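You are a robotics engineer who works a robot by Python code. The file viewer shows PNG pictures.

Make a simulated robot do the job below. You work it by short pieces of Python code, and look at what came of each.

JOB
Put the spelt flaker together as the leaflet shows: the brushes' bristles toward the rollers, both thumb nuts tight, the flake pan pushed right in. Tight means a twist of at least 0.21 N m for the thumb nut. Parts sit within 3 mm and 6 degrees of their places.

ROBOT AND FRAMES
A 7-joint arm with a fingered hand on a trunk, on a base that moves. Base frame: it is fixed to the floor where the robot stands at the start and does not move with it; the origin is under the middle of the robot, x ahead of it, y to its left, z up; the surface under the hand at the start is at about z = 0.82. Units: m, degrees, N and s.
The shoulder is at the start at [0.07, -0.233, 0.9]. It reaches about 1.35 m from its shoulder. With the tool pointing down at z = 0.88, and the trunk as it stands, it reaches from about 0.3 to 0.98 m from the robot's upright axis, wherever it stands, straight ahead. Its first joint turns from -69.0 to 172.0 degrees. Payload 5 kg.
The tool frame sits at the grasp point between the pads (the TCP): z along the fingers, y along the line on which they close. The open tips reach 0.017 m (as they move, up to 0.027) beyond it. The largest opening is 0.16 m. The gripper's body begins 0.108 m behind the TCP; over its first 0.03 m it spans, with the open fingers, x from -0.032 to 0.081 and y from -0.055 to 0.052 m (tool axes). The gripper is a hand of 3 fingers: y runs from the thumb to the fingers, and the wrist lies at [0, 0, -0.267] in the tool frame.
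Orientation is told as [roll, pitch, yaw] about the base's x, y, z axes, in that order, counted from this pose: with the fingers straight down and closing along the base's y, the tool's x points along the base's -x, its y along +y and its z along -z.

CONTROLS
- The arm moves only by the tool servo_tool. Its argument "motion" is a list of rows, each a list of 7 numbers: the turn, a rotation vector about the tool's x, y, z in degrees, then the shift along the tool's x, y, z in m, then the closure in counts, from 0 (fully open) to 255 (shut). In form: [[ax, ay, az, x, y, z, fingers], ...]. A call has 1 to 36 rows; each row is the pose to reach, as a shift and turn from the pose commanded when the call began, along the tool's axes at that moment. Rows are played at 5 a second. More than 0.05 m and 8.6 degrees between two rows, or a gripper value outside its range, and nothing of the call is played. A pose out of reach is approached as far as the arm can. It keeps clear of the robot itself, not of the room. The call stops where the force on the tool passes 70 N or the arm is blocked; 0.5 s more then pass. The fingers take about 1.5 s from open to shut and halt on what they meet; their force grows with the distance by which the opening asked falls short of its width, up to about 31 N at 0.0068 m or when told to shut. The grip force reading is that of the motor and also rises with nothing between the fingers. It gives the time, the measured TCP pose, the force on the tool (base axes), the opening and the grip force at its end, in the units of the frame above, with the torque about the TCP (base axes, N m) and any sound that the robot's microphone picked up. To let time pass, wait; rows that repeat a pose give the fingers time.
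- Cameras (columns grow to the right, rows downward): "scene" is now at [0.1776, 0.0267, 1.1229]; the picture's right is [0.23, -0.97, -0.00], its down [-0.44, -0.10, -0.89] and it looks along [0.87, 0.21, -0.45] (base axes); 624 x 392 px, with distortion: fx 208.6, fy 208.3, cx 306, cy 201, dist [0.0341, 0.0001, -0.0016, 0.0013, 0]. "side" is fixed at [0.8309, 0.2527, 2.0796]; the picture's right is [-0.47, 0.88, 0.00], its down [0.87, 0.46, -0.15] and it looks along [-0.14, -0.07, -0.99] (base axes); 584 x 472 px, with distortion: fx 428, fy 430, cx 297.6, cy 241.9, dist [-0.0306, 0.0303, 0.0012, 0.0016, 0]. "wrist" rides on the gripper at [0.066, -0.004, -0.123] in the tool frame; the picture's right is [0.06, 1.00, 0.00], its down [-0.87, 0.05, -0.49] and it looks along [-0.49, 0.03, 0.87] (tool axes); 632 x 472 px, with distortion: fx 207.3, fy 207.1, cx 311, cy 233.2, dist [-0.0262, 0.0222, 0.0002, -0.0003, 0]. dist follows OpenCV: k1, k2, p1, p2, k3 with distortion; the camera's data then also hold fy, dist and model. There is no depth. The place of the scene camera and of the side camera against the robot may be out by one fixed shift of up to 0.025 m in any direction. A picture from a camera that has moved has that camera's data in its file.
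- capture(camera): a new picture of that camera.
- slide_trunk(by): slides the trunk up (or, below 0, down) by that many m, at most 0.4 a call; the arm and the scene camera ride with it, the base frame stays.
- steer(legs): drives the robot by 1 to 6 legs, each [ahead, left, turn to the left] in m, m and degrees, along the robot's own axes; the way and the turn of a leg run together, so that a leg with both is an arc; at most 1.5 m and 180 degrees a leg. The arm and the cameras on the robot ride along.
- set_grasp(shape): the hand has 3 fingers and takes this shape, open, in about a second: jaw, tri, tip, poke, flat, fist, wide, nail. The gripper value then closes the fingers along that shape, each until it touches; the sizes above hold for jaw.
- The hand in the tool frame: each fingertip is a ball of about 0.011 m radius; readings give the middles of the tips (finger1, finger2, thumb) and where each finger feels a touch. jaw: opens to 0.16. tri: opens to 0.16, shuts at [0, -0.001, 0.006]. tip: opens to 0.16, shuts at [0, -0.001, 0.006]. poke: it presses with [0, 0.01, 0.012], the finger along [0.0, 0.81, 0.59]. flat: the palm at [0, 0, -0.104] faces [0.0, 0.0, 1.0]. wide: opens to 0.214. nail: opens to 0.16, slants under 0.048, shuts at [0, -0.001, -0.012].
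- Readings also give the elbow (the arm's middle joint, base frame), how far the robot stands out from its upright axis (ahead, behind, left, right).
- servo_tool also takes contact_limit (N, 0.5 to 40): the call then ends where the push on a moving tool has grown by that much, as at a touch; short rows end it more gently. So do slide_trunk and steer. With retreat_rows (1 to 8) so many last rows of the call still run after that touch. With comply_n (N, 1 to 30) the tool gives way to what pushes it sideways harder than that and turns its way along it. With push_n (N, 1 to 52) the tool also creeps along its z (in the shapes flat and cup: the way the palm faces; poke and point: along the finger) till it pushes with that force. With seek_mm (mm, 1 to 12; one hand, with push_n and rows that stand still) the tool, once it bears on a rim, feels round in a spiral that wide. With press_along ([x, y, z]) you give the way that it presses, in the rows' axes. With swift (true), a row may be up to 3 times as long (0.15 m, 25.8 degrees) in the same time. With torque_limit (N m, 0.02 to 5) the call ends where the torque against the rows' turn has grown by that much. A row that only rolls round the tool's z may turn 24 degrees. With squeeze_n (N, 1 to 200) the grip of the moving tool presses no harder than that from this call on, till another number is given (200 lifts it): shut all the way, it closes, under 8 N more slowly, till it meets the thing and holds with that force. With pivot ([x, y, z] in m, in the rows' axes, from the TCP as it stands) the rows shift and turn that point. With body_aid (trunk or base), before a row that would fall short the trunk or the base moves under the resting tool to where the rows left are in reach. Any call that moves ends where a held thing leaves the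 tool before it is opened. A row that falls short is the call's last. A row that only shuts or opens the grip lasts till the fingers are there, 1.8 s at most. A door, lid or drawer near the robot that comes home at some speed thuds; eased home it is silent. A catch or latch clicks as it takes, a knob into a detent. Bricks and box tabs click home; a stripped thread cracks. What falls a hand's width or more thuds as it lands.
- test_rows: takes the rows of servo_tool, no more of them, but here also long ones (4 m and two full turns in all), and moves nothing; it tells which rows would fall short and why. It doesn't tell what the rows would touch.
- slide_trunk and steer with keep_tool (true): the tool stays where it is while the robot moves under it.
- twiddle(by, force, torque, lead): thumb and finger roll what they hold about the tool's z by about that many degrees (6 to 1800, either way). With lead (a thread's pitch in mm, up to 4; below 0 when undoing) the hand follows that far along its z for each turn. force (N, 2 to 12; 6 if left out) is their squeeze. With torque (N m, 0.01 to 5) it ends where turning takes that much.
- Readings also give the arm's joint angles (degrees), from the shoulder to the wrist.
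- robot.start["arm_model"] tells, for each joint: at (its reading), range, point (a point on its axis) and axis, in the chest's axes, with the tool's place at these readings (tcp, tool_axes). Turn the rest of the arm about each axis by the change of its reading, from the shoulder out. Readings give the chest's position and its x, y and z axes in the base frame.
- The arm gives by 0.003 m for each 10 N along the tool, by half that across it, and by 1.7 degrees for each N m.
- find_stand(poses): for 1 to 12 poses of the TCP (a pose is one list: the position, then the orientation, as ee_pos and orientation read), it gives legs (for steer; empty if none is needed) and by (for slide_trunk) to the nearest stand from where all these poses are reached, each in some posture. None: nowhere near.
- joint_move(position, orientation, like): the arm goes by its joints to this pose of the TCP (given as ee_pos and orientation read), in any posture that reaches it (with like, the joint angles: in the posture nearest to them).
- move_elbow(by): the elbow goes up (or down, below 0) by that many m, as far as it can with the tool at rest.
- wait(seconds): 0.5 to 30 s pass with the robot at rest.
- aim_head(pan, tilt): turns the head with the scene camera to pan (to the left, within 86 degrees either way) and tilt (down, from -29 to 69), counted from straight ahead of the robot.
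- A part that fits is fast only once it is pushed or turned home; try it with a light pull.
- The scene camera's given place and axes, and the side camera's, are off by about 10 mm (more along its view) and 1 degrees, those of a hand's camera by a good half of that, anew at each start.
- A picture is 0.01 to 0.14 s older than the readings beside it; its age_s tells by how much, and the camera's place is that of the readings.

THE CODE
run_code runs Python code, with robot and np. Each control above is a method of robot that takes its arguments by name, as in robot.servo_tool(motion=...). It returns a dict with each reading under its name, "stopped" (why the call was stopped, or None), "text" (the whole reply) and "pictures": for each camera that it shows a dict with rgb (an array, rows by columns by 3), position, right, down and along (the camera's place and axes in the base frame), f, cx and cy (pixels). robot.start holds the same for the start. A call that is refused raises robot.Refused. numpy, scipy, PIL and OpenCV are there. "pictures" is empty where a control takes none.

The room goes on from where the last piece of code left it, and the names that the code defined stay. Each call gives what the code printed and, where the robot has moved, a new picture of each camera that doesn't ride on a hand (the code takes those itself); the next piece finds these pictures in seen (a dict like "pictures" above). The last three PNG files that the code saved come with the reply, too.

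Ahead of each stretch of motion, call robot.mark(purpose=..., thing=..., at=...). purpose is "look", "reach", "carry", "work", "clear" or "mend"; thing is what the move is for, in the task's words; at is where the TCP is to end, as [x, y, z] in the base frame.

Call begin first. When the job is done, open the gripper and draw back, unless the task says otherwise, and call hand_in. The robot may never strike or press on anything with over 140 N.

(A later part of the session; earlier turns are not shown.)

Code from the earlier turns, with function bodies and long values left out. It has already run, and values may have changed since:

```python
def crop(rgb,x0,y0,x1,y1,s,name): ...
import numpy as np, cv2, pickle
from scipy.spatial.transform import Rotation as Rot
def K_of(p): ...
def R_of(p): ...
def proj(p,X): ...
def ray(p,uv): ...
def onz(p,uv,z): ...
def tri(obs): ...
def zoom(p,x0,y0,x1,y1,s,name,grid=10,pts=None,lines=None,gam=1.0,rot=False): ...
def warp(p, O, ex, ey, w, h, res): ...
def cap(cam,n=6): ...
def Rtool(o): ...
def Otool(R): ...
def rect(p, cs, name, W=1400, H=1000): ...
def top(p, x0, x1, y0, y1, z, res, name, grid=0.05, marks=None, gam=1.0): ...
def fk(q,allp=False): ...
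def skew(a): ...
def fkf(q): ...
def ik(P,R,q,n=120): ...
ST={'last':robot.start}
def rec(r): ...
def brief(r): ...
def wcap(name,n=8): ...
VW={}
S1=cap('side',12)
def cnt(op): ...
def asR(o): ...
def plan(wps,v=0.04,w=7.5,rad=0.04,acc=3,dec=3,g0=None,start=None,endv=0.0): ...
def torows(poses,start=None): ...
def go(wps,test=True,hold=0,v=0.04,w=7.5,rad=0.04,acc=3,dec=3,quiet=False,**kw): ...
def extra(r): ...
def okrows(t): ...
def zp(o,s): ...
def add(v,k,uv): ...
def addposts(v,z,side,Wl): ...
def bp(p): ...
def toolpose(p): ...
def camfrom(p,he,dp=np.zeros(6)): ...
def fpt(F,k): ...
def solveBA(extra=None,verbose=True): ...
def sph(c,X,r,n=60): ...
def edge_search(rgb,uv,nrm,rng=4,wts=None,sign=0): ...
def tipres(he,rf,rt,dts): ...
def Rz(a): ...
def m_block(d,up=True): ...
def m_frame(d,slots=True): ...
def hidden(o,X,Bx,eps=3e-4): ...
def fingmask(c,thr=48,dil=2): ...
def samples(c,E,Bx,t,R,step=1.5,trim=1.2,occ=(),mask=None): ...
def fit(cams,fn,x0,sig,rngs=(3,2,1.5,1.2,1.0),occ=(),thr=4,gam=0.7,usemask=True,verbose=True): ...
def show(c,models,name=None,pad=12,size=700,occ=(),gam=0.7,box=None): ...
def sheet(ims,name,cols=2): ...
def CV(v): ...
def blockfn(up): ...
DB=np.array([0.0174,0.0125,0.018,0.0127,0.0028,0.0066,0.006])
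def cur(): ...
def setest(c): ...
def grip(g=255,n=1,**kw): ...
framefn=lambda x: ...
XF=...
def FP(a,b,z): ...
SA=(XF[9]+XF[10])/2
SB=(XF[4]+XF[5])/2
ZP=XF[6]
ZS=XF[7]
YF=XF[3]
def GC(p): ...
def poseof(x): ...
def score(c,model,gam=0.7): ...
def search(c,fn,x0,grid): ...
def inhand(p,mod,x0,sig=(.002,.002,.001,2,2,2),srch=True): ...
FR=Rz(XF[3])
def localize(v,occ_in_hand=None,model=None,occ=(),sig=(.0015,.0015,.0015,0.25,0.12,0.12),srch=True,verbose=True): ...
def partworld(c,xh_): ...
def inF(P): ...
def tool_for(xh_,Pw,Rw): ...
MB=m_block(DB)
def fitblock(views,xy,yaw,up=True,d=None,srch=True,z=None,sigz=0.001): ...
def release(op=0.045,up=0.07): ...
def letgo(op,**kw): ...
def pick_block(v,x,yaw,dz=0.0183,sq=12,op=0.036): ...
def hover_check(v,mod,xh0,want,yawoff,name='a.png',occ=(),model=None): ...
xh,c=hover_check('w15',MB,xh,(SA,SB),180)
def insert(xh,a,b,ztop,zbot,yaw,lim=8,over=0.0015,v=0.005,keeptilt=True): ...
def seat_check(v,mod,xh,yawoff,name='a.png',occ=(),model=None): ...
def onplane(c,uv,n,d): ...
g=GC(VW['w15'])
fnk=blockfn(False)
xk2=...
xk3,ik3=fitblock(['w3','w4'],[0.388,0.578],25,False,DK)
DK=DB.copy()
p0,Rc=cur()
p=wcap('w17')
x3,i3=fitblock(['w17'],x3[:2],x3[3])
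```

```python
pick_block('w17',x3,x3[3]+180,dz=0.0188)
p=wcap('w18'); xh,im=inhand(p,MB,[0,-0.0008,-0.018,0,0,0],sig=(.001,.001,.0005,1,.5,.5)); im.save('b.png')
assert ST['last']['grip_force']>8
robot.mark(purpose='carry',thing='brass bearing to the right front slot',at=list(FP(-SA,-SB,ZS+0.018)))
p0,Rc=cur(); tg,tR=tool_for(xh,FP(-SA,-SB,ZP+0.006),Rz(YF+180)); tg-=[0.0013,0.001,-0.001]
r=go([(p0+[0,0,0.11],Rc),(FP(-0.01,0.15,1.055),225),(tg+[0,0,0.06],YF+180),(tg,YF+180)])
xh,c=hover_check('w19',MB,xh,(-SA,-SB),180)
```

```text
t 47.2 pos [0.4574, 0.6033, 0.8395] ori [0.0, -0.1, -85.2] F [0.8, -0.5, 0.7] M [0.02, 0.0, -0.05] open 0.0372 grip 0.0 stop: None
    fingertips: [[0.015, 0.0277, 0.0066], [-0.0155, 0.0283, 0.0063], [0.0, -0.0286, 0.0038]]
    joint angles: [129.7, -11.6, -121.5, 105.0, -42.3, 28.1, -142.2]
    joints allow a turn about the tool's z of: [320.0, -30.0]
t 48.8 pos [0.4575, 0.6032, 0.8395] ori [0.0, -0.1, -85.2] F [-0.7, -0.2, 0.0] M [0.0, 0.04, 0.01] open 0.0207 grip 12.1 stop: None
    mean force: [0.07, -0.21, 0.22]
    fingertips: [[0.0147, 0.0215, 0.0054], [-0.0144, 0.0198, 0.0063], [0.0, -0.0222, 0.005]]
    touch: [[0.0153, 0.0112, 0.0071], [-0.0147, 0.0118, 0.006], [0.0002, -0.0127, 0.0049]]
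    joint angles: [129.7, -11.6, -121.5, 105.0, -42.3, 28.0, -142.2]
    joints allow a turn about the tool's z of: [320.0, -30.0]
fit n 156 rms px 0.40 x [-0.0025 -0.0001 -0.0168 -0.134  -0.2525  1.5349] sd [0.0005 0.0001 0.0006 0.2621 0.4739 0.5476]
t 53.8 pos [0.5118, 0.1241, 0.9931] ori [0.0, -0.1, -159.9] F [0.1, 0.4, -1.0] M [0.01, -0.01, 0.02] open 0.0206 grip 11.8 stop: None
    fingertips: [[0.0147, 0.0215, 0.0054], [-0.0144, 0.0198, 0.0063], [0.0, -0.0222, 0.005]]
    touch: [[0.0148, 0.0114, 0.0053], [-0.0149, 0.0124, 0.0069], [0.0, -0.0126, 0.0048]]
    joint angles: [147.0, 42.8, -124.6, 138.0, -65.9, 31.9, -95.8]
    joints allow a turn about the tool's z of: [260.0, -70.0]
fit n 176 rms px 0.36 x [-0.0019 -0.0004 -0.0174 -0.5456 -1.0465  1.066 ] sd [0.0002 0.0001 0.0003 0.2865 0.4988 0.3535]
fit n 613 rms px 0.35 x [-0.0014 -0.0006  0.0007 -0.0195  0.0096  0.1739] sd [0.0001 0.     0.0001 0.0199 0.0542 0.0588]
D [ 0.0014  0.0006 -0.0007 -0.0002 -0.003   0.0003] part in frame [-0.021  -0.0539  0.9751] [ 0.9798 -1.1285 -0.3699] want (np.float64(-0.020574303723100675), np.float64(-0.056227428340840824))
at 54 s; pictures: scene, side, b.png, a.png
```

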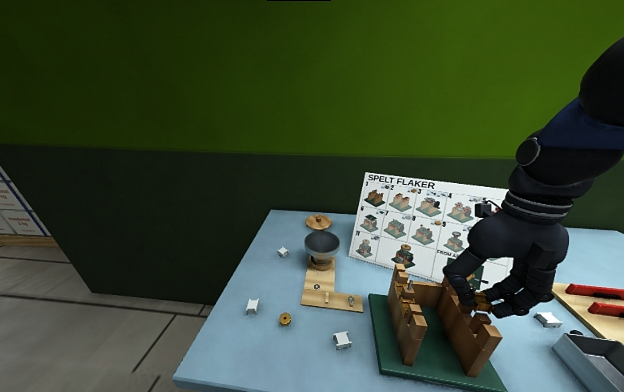

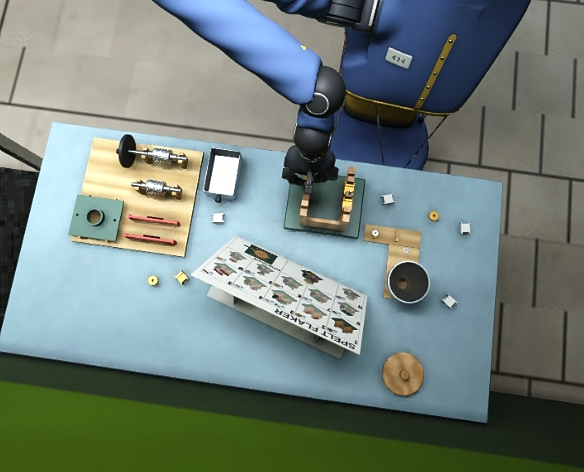

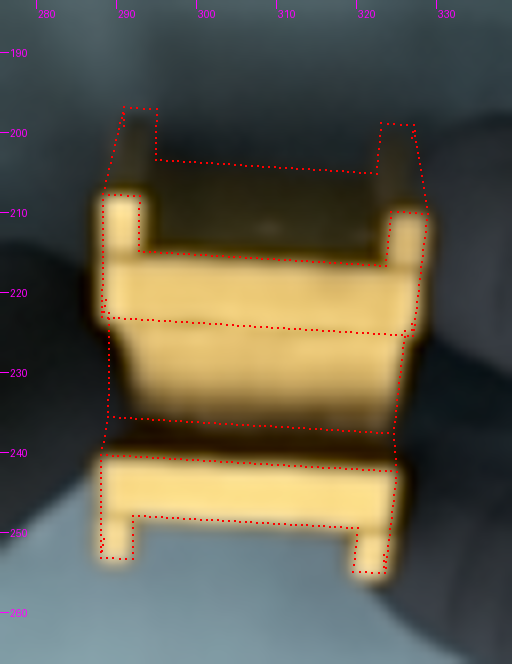

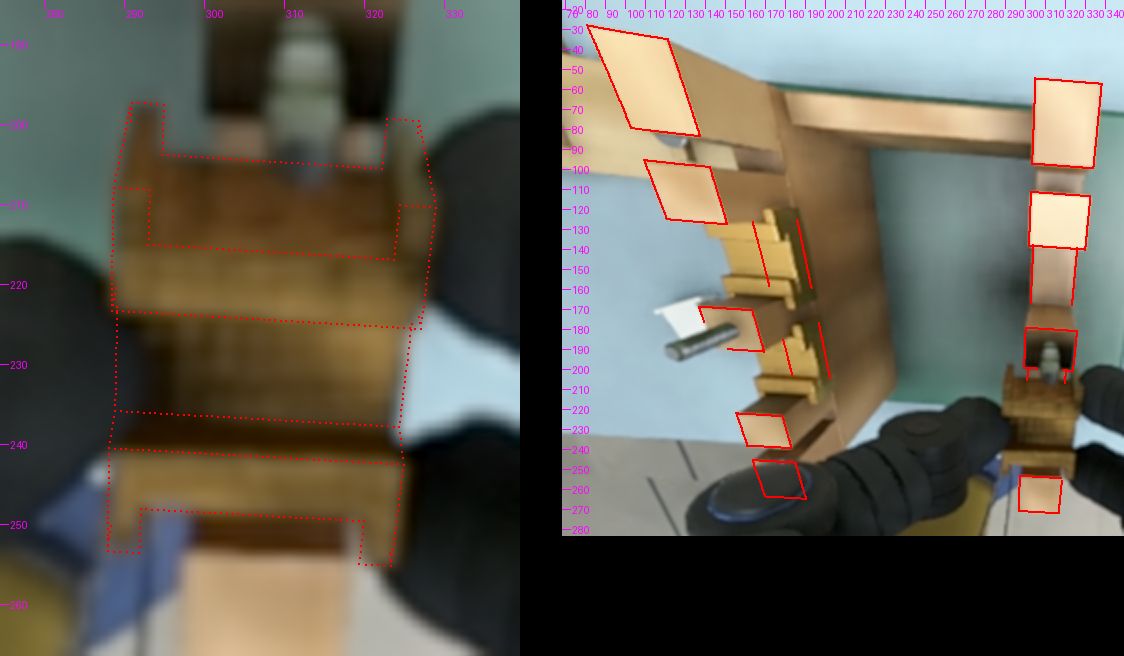

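```python
FM=m_frame(XF[4:14],slots=False)
c,oc=localize('w19',(MB,xh)); setest(c); t,R=partworld(c,xh); print(inF(t))
r=insert(xh,-SA,-SB,ZP+0.003,ZS,YF+180)
c=seat_check('w20',MB,xh,180)
```

```text
fit n 557 rms px 0.35 x [-0.0014 -0.0006  0.0009 -0.0156 -0.0578  0.1219] sd [0.0001 0.     0.0001 0.0199 0.0638 0.0623]
[-0.021  -0.0539  0.975 ]
t 56.8 pos [0.5137, 0.1208, 0.9482] ori [0.0, -0.1, -159.9] F [1.8, 0.3, 2.3] M [-0.04, -0.05, -0.04] open 0.021 grip 11.9 stop: stopped in row 11: the force on the tool changed by as much as was asked; the commanded pose now lies on the row's line, as far along as the tool got
    fingertips: [[0.0153, 0.0201, 0.0061], [-0.0144, 0.0198, 0.0063], [0.0, -0.0222, 0.005]]
    touch: [[0.0155, 0.0123, 0.0066], [-0.0148, 0.012, 0.0058], [0.0, -0.0133, 0.0044]]
    joint angles: [142.4, 43.2, -125.4, 139.6, -65.0, 26.1, -94.8]
    joints allow a turn about the tool's z of: [260.0, -70.0]
    stopped in row 11: the force on the tool changed by as much as was asked; the commanded pose now lies on the row's line, as far along as the tool got
F in frame [ 1.7941 -0.3336  2.3   ]
fit n 718 rms px 0.35 x [-0.0012 -0.0005  0.0016 -0.0631 -0.1533  0.1339] sd [0.     0.     0.0001 0.0129 0.0281 0.0295]
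part in frame [-0.021  -0.0567  0.9294] [ 1.1475 -1.185  -0.3938]
None origin 265 165 scale 6 (u=x0+X/s-.5)
at 57 s; pictures: scene, side, a.png
```

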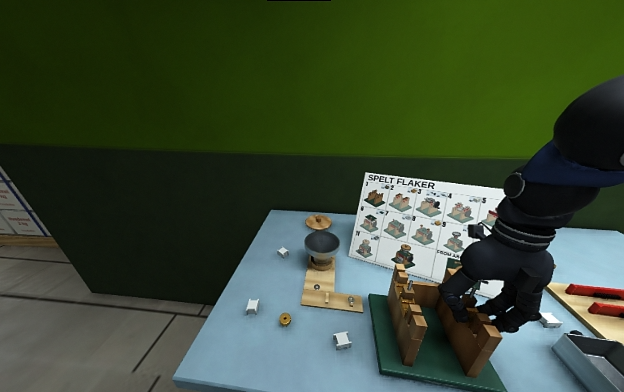

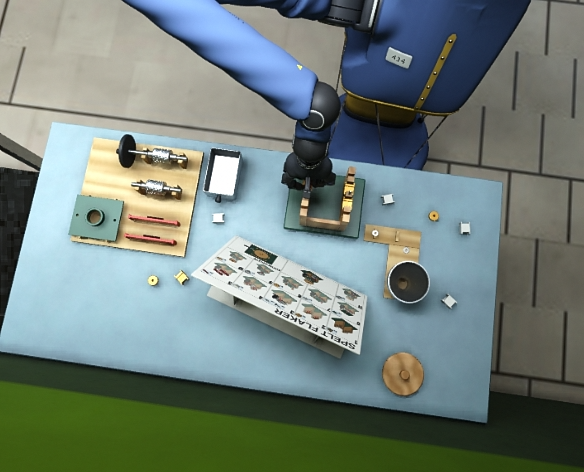

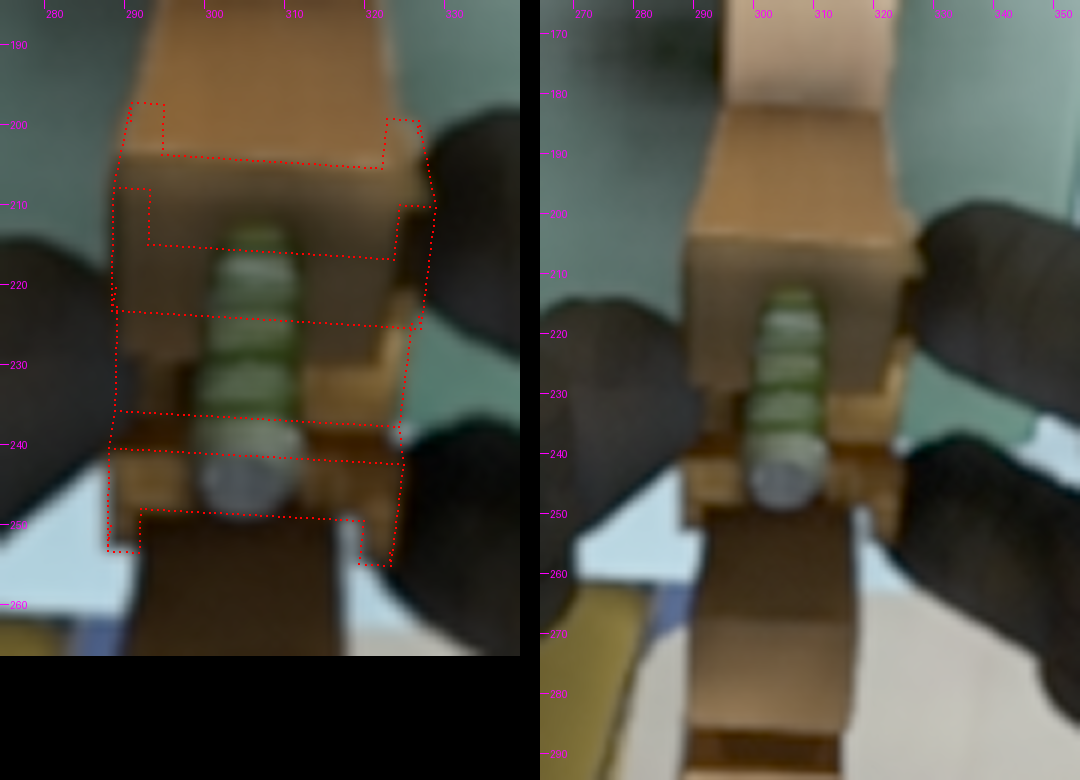

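```python
print(tri([(CV('w0'),(404,331)),(CV('w3'),(0,425.5))]))
print(tri([(CV('w0'),(375,179.5)),(CV('w3'),(171.5,203)),(CV('w2'),(191,145))]))
print(onz(CV('w0'),[[364,251]],0.821))
x1,i1=fitblock(['w0'],[0.908,-0.08],75); sheet(i1+[zoom(VW['w3'],0,380,80,450,6,None)],'a.png')
p0,Rc=cur()
wp=[(p0+[0,0,0.10],Rc,cnt(0.042)),([0.68,-0.10,1.04],130),([0.86,-0.125,0.98],80),([x1[0],x1[1]-0.003,0.915],x1[3]),([x1[0],x1[1],0.875],x1[3])]
ps=plan(wp); print(len(ps)); print(robot.test_rows(motion=torows(ps))['text'])
```

```text
(array([0.874 , 0.0046, 1.0843]), [array([0.4, 0.6]), array([ 0.8, -1.4])])
(array([ 0.723 , -0.0032,  0.8232]), [array([-0.1, -0.2]), array([0.2, 0.3]), array([-0.1, -0. ])])
[[0.9139 0.0089 0.821 ]]
fit n 48 rms px 0.43 x [ 0.9022 -0.0808  0.8206 72.3471] sd [0.0007 0.0005 0.001  1.8955]
None origin 0 380 scale 6 (u=x0+X/s-.5)
24
every row is in reach
fingertips at the last pose, as now bent (base frame): [[0.877, -0.09, 0.87], [0.886, -0.061, 0.869], [0.922, -0.088, 0.87]]
at 57 s; pictures: scene, side, a.png
```

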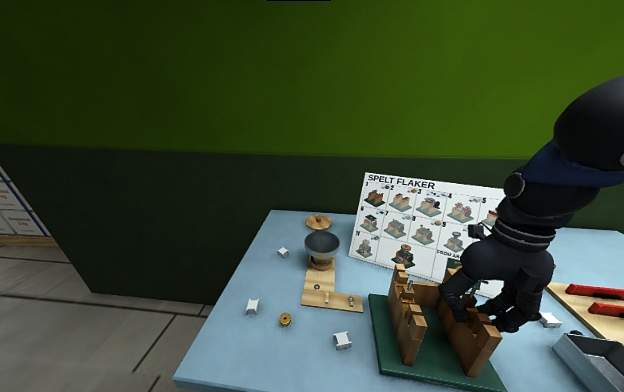

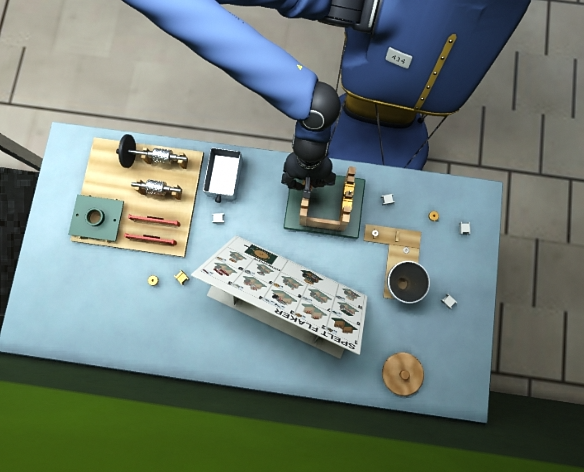

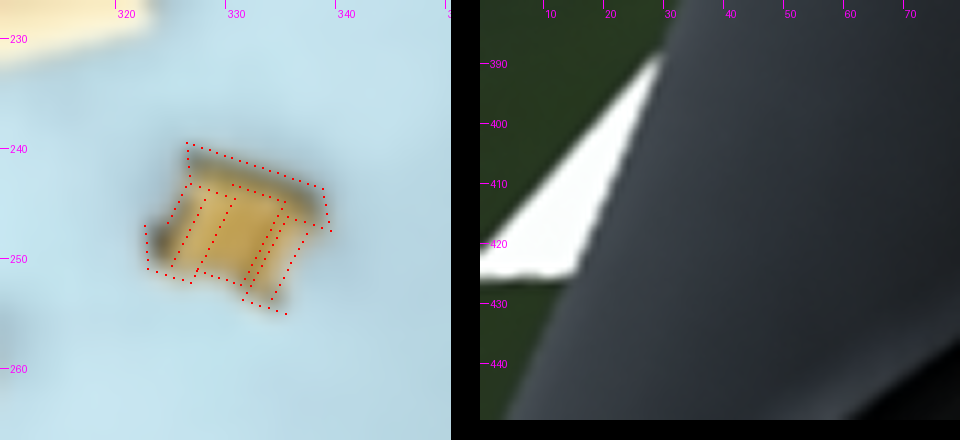

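```python
robot.mark(purpose='clear',thing='brass bearing',at=list(FP(-SA,-SB,1.03)))
letgo(0.042)
robot.mark(purpose='reach',thing='fourth brass bearing',at=[x1[0],x1[1],0.839])
p0,Rc=cur()
r=go([(p0+[0,0,0.10],Rc),([0.66,-0.09,1.04],130),([0.78,-0.135,1.0],90)])
p=wcap('w21'); zoom(p,0,0,632,472,2,'a.png',grid=50)
x1,i1=fitblock(['w21'],x1[:2],x1[3])
r=go([([x1[0]-0.01,x1[1]-0.015,0.935],x1[3]+3),([x1[0],x1[1],0.875],x1[3])],v=0.03)
p=wcap('w22'); x1,i2=fitblock(['w22'],x1[:2],x1[3]); sheet(i1+i2,'b.png'); zoom(p,0,0,632,472,2,'c.png',grid=50)
```

```text
t 58.0 pos [0.5138, 0.1208, 0.9475] ori [0.0, -0.1, -159.9] F [-0.7, -1.0, 0.0] M [-0.03, 0.01, 0.01] open 0.0406 grip 0.1 stop: None
t 62.3 pos [0.781, -0.1355, 1.0006] ori [0.2, -0.2, 90.3] F [0.9, -0.1, 0.3] M [0.01, -0.01, -0.01] open 0.041 grip 0.1 stop: None
    fingertips: [[0.015, 0.0319, 0.0055], [-0.0152, 0.0304, 0.0074], [-0.0003, -0.0329, 0.0047]]
    joint angles: [146.4, 54.1, -143.0, 101.0, -81.5, 28.1, -40.9]
    joints allow a turn about the tool's z of: [210.0, -130.0]
a.png origin 0 0 scale 2 (u=x0+X/s-.5)
fit n 101 rms px 0.35 x [ 0.9004 -0.0798  0.8206 71.2405] sd [0.0004 0.0004 0.0009 0.6221]
t 64.6 pos [0.9012, -0.0796, 0.8738] ori [-0.1, 0.0, 71.1] F [1.3, 0.1, 0.2] M [-0.01, 0.02, 0.01] open 0.041 grip 0.2 stop: None
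    fingertips: [[0.015, 0.0319, 0.0055], [-0.0152, 0.0304, 0.0074], [-0.0003, -0.0329, 0.0047]]
    joint angles: [125.2, 46.8, -135.7, 86.3, -73.0, 23.9, -22.5]
    joints allow a turn about the tool's z of: [190.0, -150.0]
fit n 184 rms px 0.31 x [ 0.9005 -0.0802  0.821  71.7315] sd [0.0001 0.0002 0.0005 0.2526]
c.png origin 0 0 scale 2 (u=x0+X/s-.5)
at 65 s; pictures: scene, side, a.png, b.png, c.png
```

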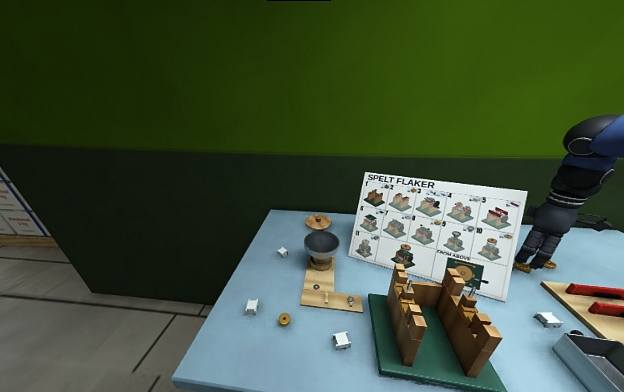

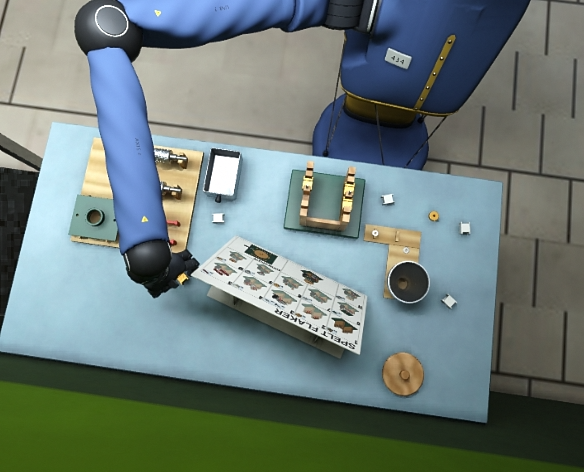

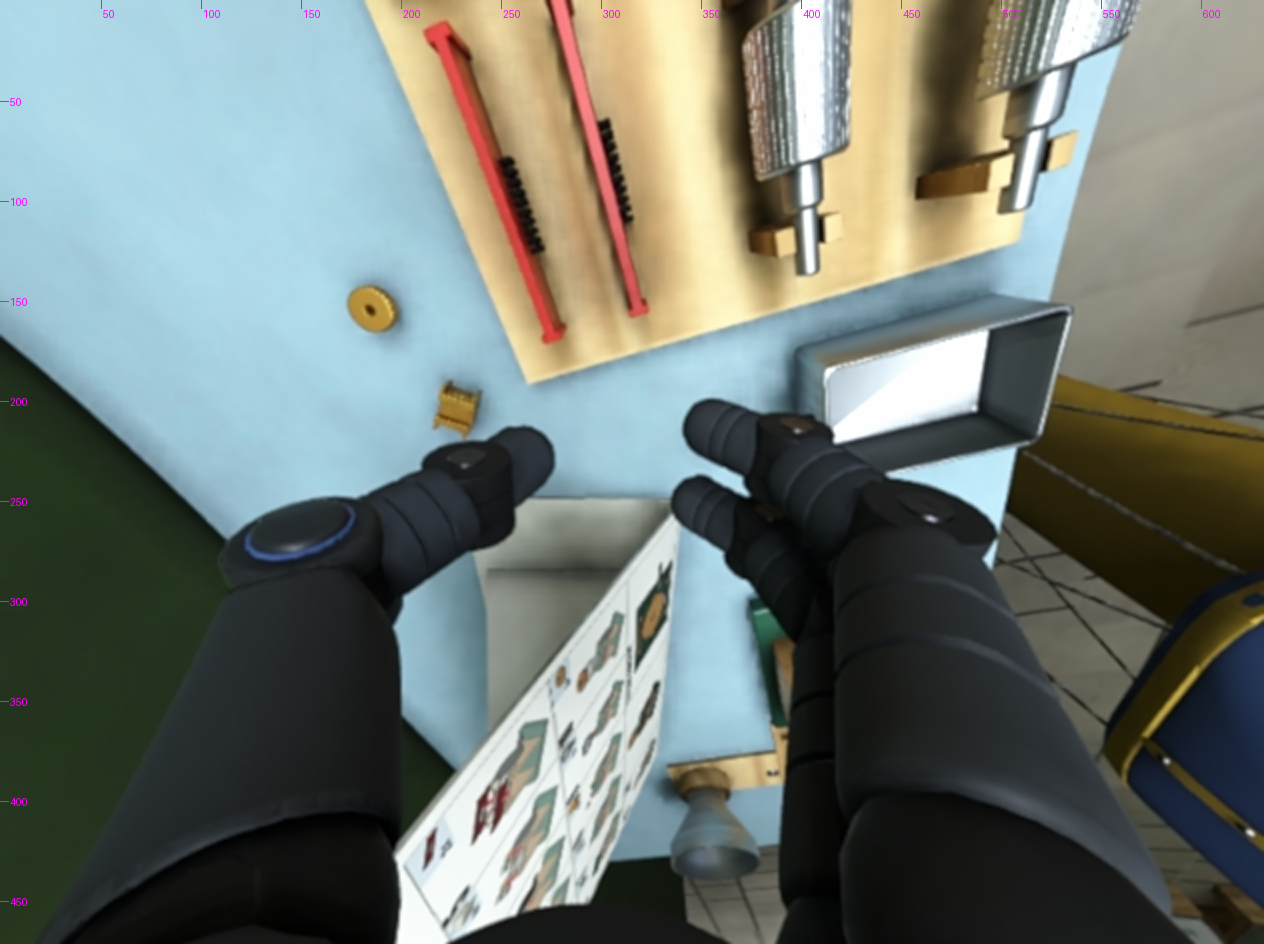

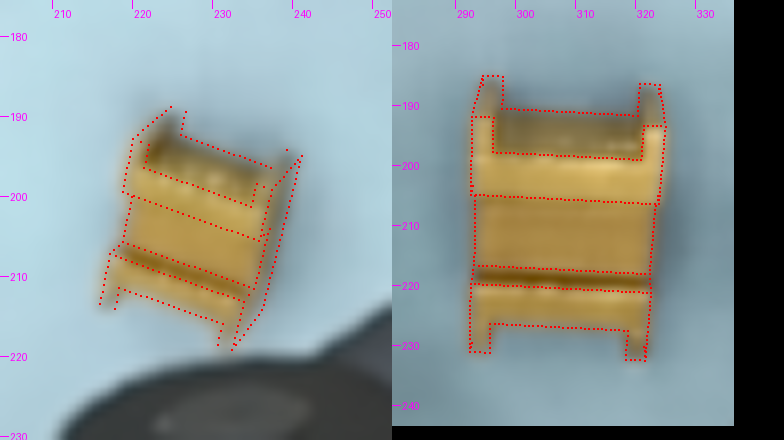

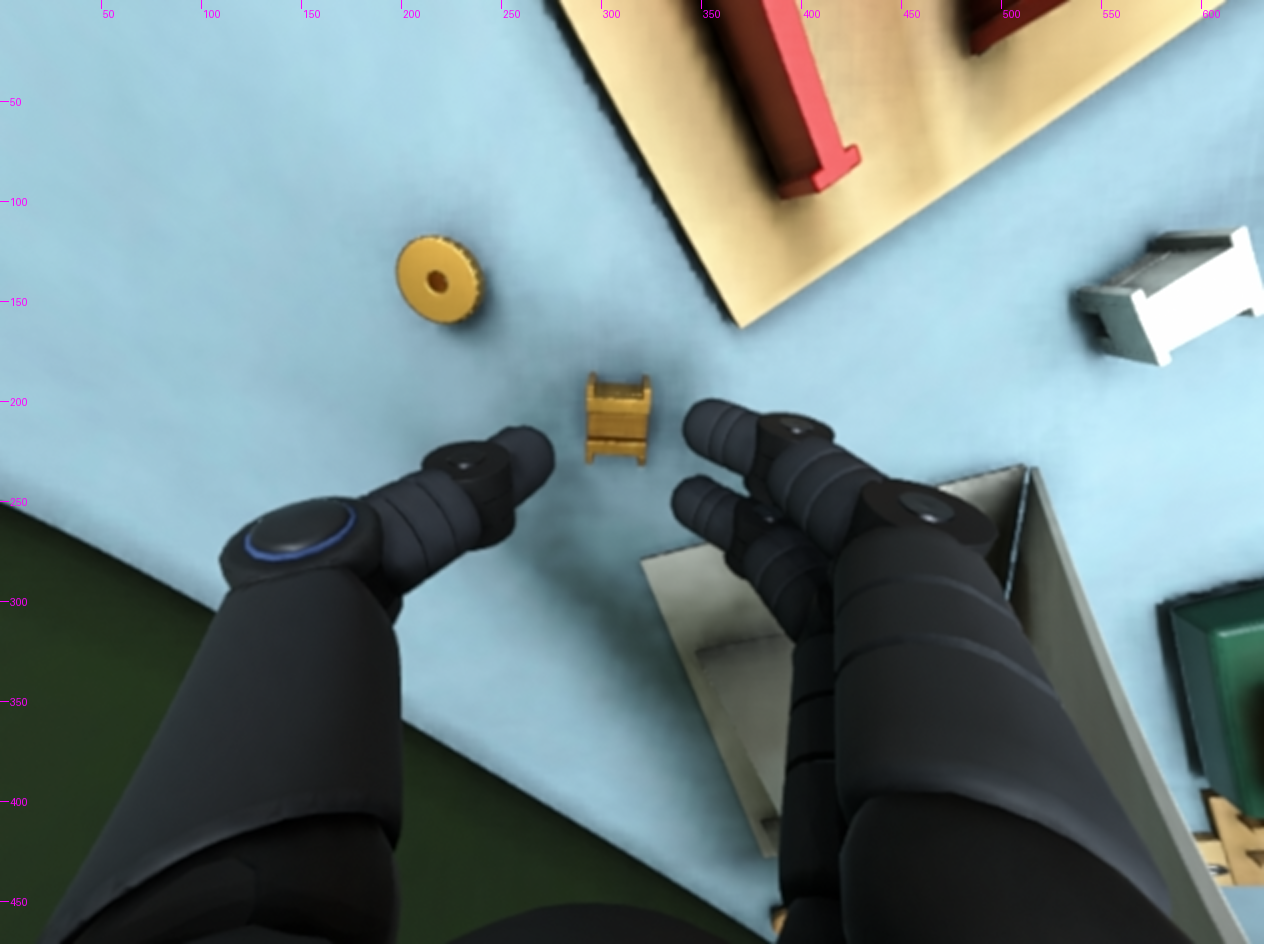

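```python
pick_block('w22',x1,x1[3],dz=0.0186)
p=wcap('w23'); xh,im=inhand(p,MB,[0,-0.0008,-0.018,0,0,0],sig=(.001,.001,.0005,1,.5,.5)); im.save('b.png')
assert ST['last']['grip_force']>8
robot.mark(purpose='carry',thing='brass bearing to the right rear slot',at=list(FP(SA,-SB,ZS+0.018)))
p0,Rc=cur(); tg,tR=tool_for(xh,FP(SA,-SB,ZP+0.006),Rz(YF))
r=go([(p0+[-0.003,-0.012,0.08],Rc),([0.73,-0.10,1.02],60),(tg+[0,0,0.06],YF),(tg,YF)])
xh,c=hover_check('w24',MB,xh,(SA,-SB),0)
```

```text
t 66.3 pos [0.8997, -0.0799, 0.8388] ori [-0.1, -0.1, 71.6] F [0.1, -0.3, 0.7] M [-0.01, 0.02, -0.03] open 0.0367 grip 0.1 stop: None
    fingertips: [[0.0151, 0.0281, 0.0065], [-0.0149, 0.029, 0.0062], [0.0, -0.0303, 0.005]]
    joint angles: [122.6, 47.4, -135.4, 86.7, -71.0, 22.0, -22.3]
    joints allow a turn about the tool's z of: [200.0, -150.0]
t 67.9 pos [0.8997, -0.0798, 0.8389] ori [-0.1, -0.1, 71.6] F [0.0, -0.1, 0.2] M [0.02, 0.01, -0.01] open 0.0209 grip 12.0 stop: None
    mean force: [0.09, 0.36, 0.42]
    fingertips: [[0.0157, 0.0208, 0.0069], [-0.0153, 0.021, 0.0065], [-0.0002, -0.0224, 0.0048]]
    touch: [[0.0151, 0.0137, 0.0079], [-0.0154, 0.0128, 0.0057], [0.0007, -0.0128, 0.0052]]
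    joint angles: [122.6, 47.4, -135.4, 86.7, -71.0, 22.0, -22.3]
    joints allow a turn about the tool's z of: [200.0, -150.0]
fit n 179 rms px 0.42 x [ 0.0003  0.0002 -0.0175  1.5293 -0.513  -0.025 ] sd [0.0002 0.0001 0.0003 0.2664 0.4792 0.2691]
t 72.0 pos [0.5574, 0.1377, 0.9928] ori [0.0, 0.1, 20.0] F [-0.9, 0.2, -0.6] M [0.01, 0.01, 0.01] open 0.0206 grip 12.2 stop: None
    fingertips: [[0.0157, 0.0208, 0.0069], [-0.0154, 0.0217, 0.0056], [-0.0002, -0.0224, 0.0048]]
    touch: [[0.0146, 0.0117, 0.0064], [-0.0149, 0.0137, 0.0066], [-0.0006, -0.012, 0.0047]]
    joint angles: [140.9, 42.7, -120.7, 132.0, -70.8, 30.6, 79.4]
    joints allow a turn about the tool's z of: [90.0, -250.0]
fit n 171 rms px 0.32 x [ 0.0006  0.0003 -0.0179  1.8972 -0.8268  0.3783] sd [0.0002 0.0001 0.0003 0.2379 0.4115 0.3214]
fit n 484 rms px 0.38 x [ 0.0002  0.0011  0.0011  0.0538  0.2322 -0.0346] sd [0.     0.0001 0.0001 0.021  0.0955 0.061 ]
D [-0.0002 -0.0011 -0.0011 -0.0041  0.0006 -0.0009] part in frame [ 0.0226 -0.0572  0.9739] [-1.0321  0.6155  1.8449] want (np.float64(0.020574303723100675), np.float64(-0.056227428340840824))
at 72 s; pictures: scene, side, b.png, a.png
```

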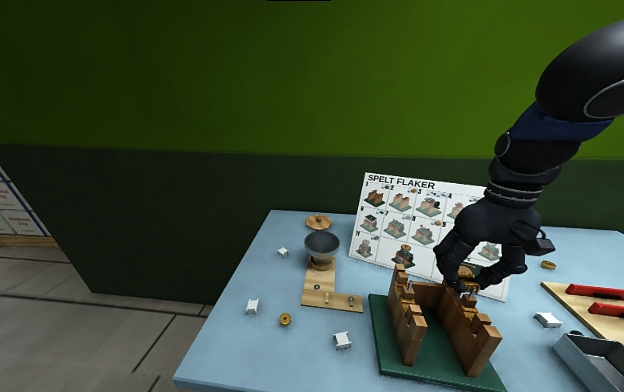

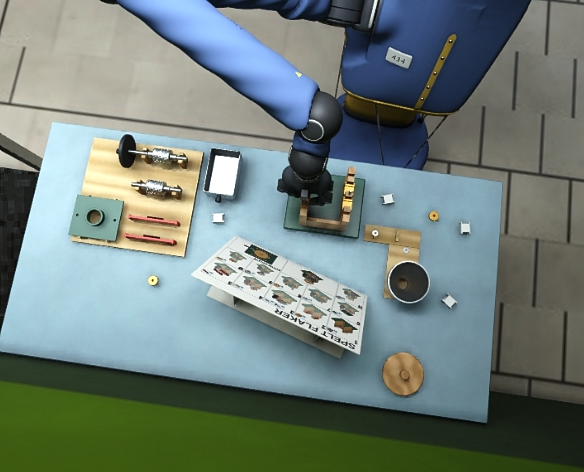

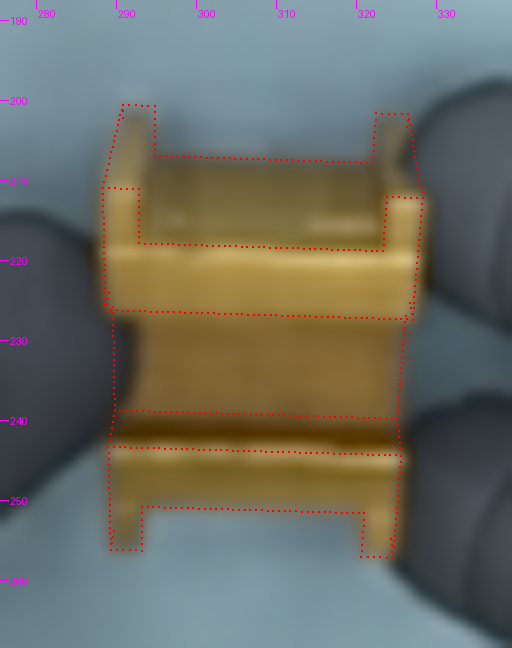

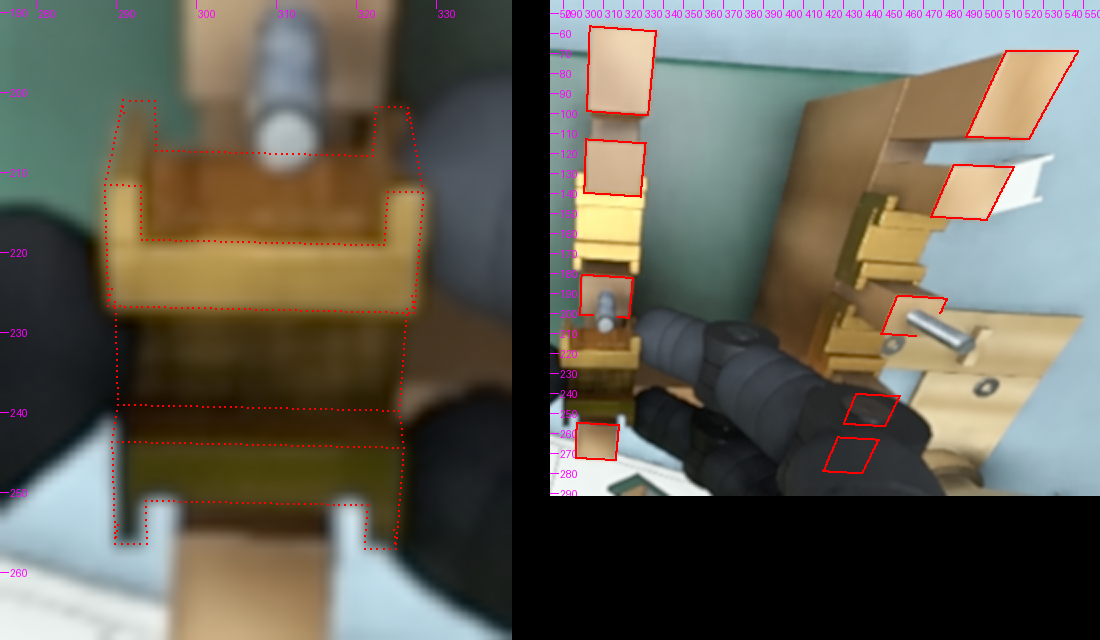

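```python
r=insert(xh,SA,-SB,ZP+0.0025,ZS,YF)
c=seat_check('w25',MB,xh,0)
```

```text
t 74.6 pos [0.5534, 0.1367, 0.9487] ori [0.2, 0.0, 18.3] F [0.6, 0.1, 4.3] M [0.04, 0.0, -0.04] open 0.0208 grip 11.8 stop: None
    fingertips: [[0.0157, 0.0208, 0.0069], [-0.0154, 0.0217, 0.0056], [0.0007, -0.0215, 0.0048]]
    touch: [[0.0153, 0.0119, 0.0063], [-0.0152, 0.0138, 0.0062], [0.0004, -0.012, 0.0048]]
    joint angles: [136.7, 43.3, -121.2, 133.9, -69.4, 25.4, 82.6]
    joints allow a turn about the tool's z of: [90.0, -250.0]
F in frame [ 0.598  -0.1112  4.3   ]
fit n 696 rms px 0.47 x [-0.0012  0.0014  0.0014 -0.0821 -0.0598 -0.1312] sd [0.     0.     0.0001 0.0148 0.0377 0.03  ]
part in frame [ 0.0204 -0.0568  0.9295] [-0.5021  0.4173  0.3012]
None origin 265 165 scale 6 (u=x0+X/s-.5)
at 75 s; pictures: scene, side, a.png
```

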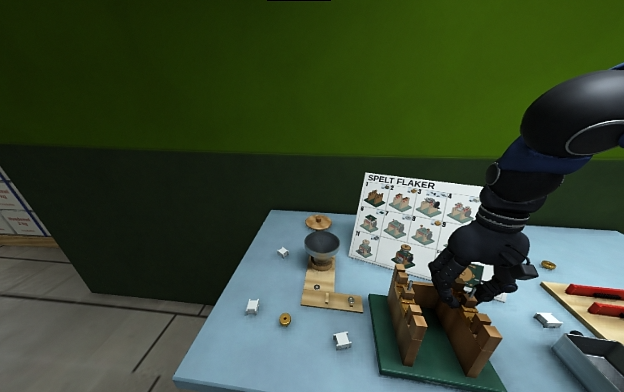

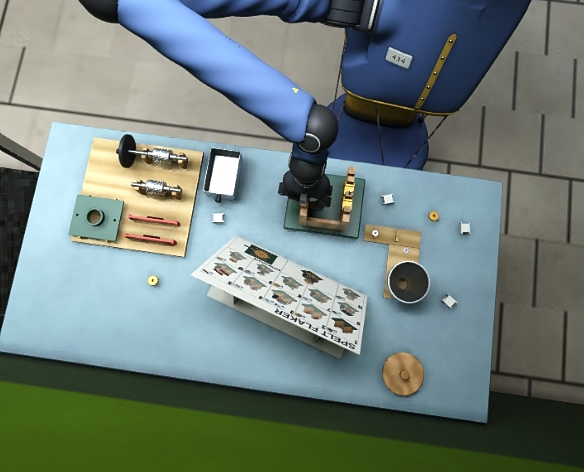

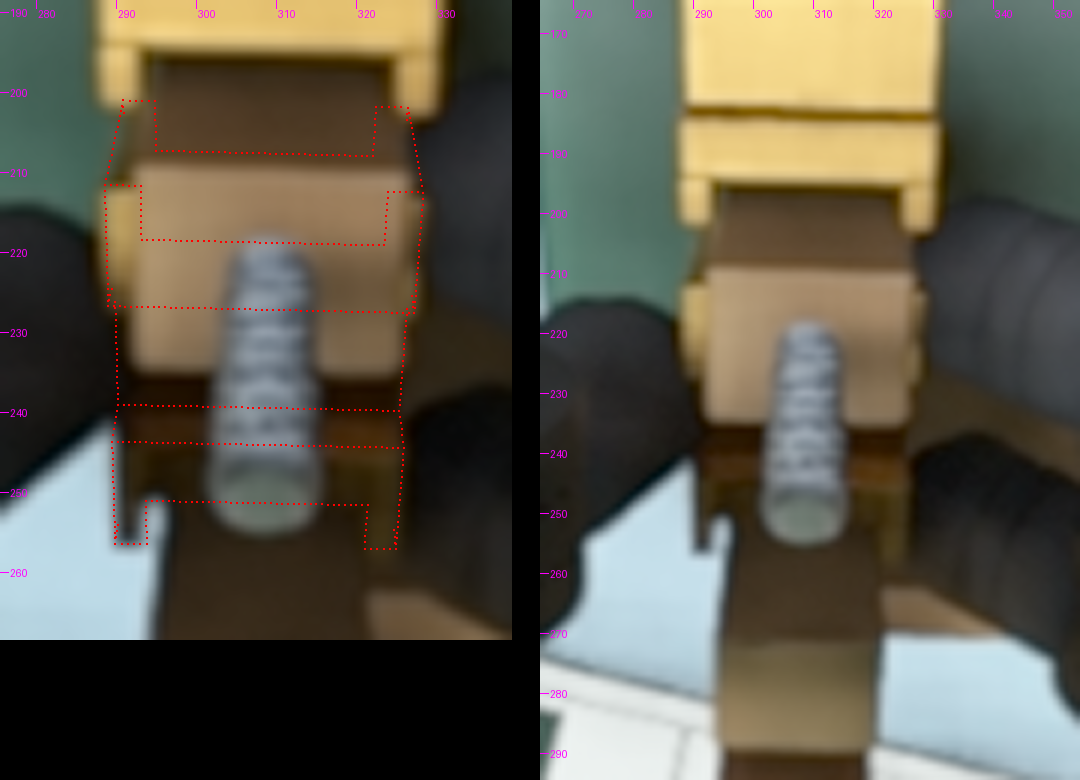

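```python
zoom(VW['w0'],130,85,300,200,8,'a.png')
zoom(VW['w21'],360,0,590,150,6,'b.png')
zoom(S1,105,125,200,210,12,'c.png')
```

```text
a.png origin 130 85 scale 8 (u=x0+X/s-.5)
b.png origin 360 0 scale 6 (u=x0+X/s-.5)
c.png origin 105 125 scale 12 (u=x0+X/s-.5)
at 75 s; pictures: a.png, b.png, c.png
```

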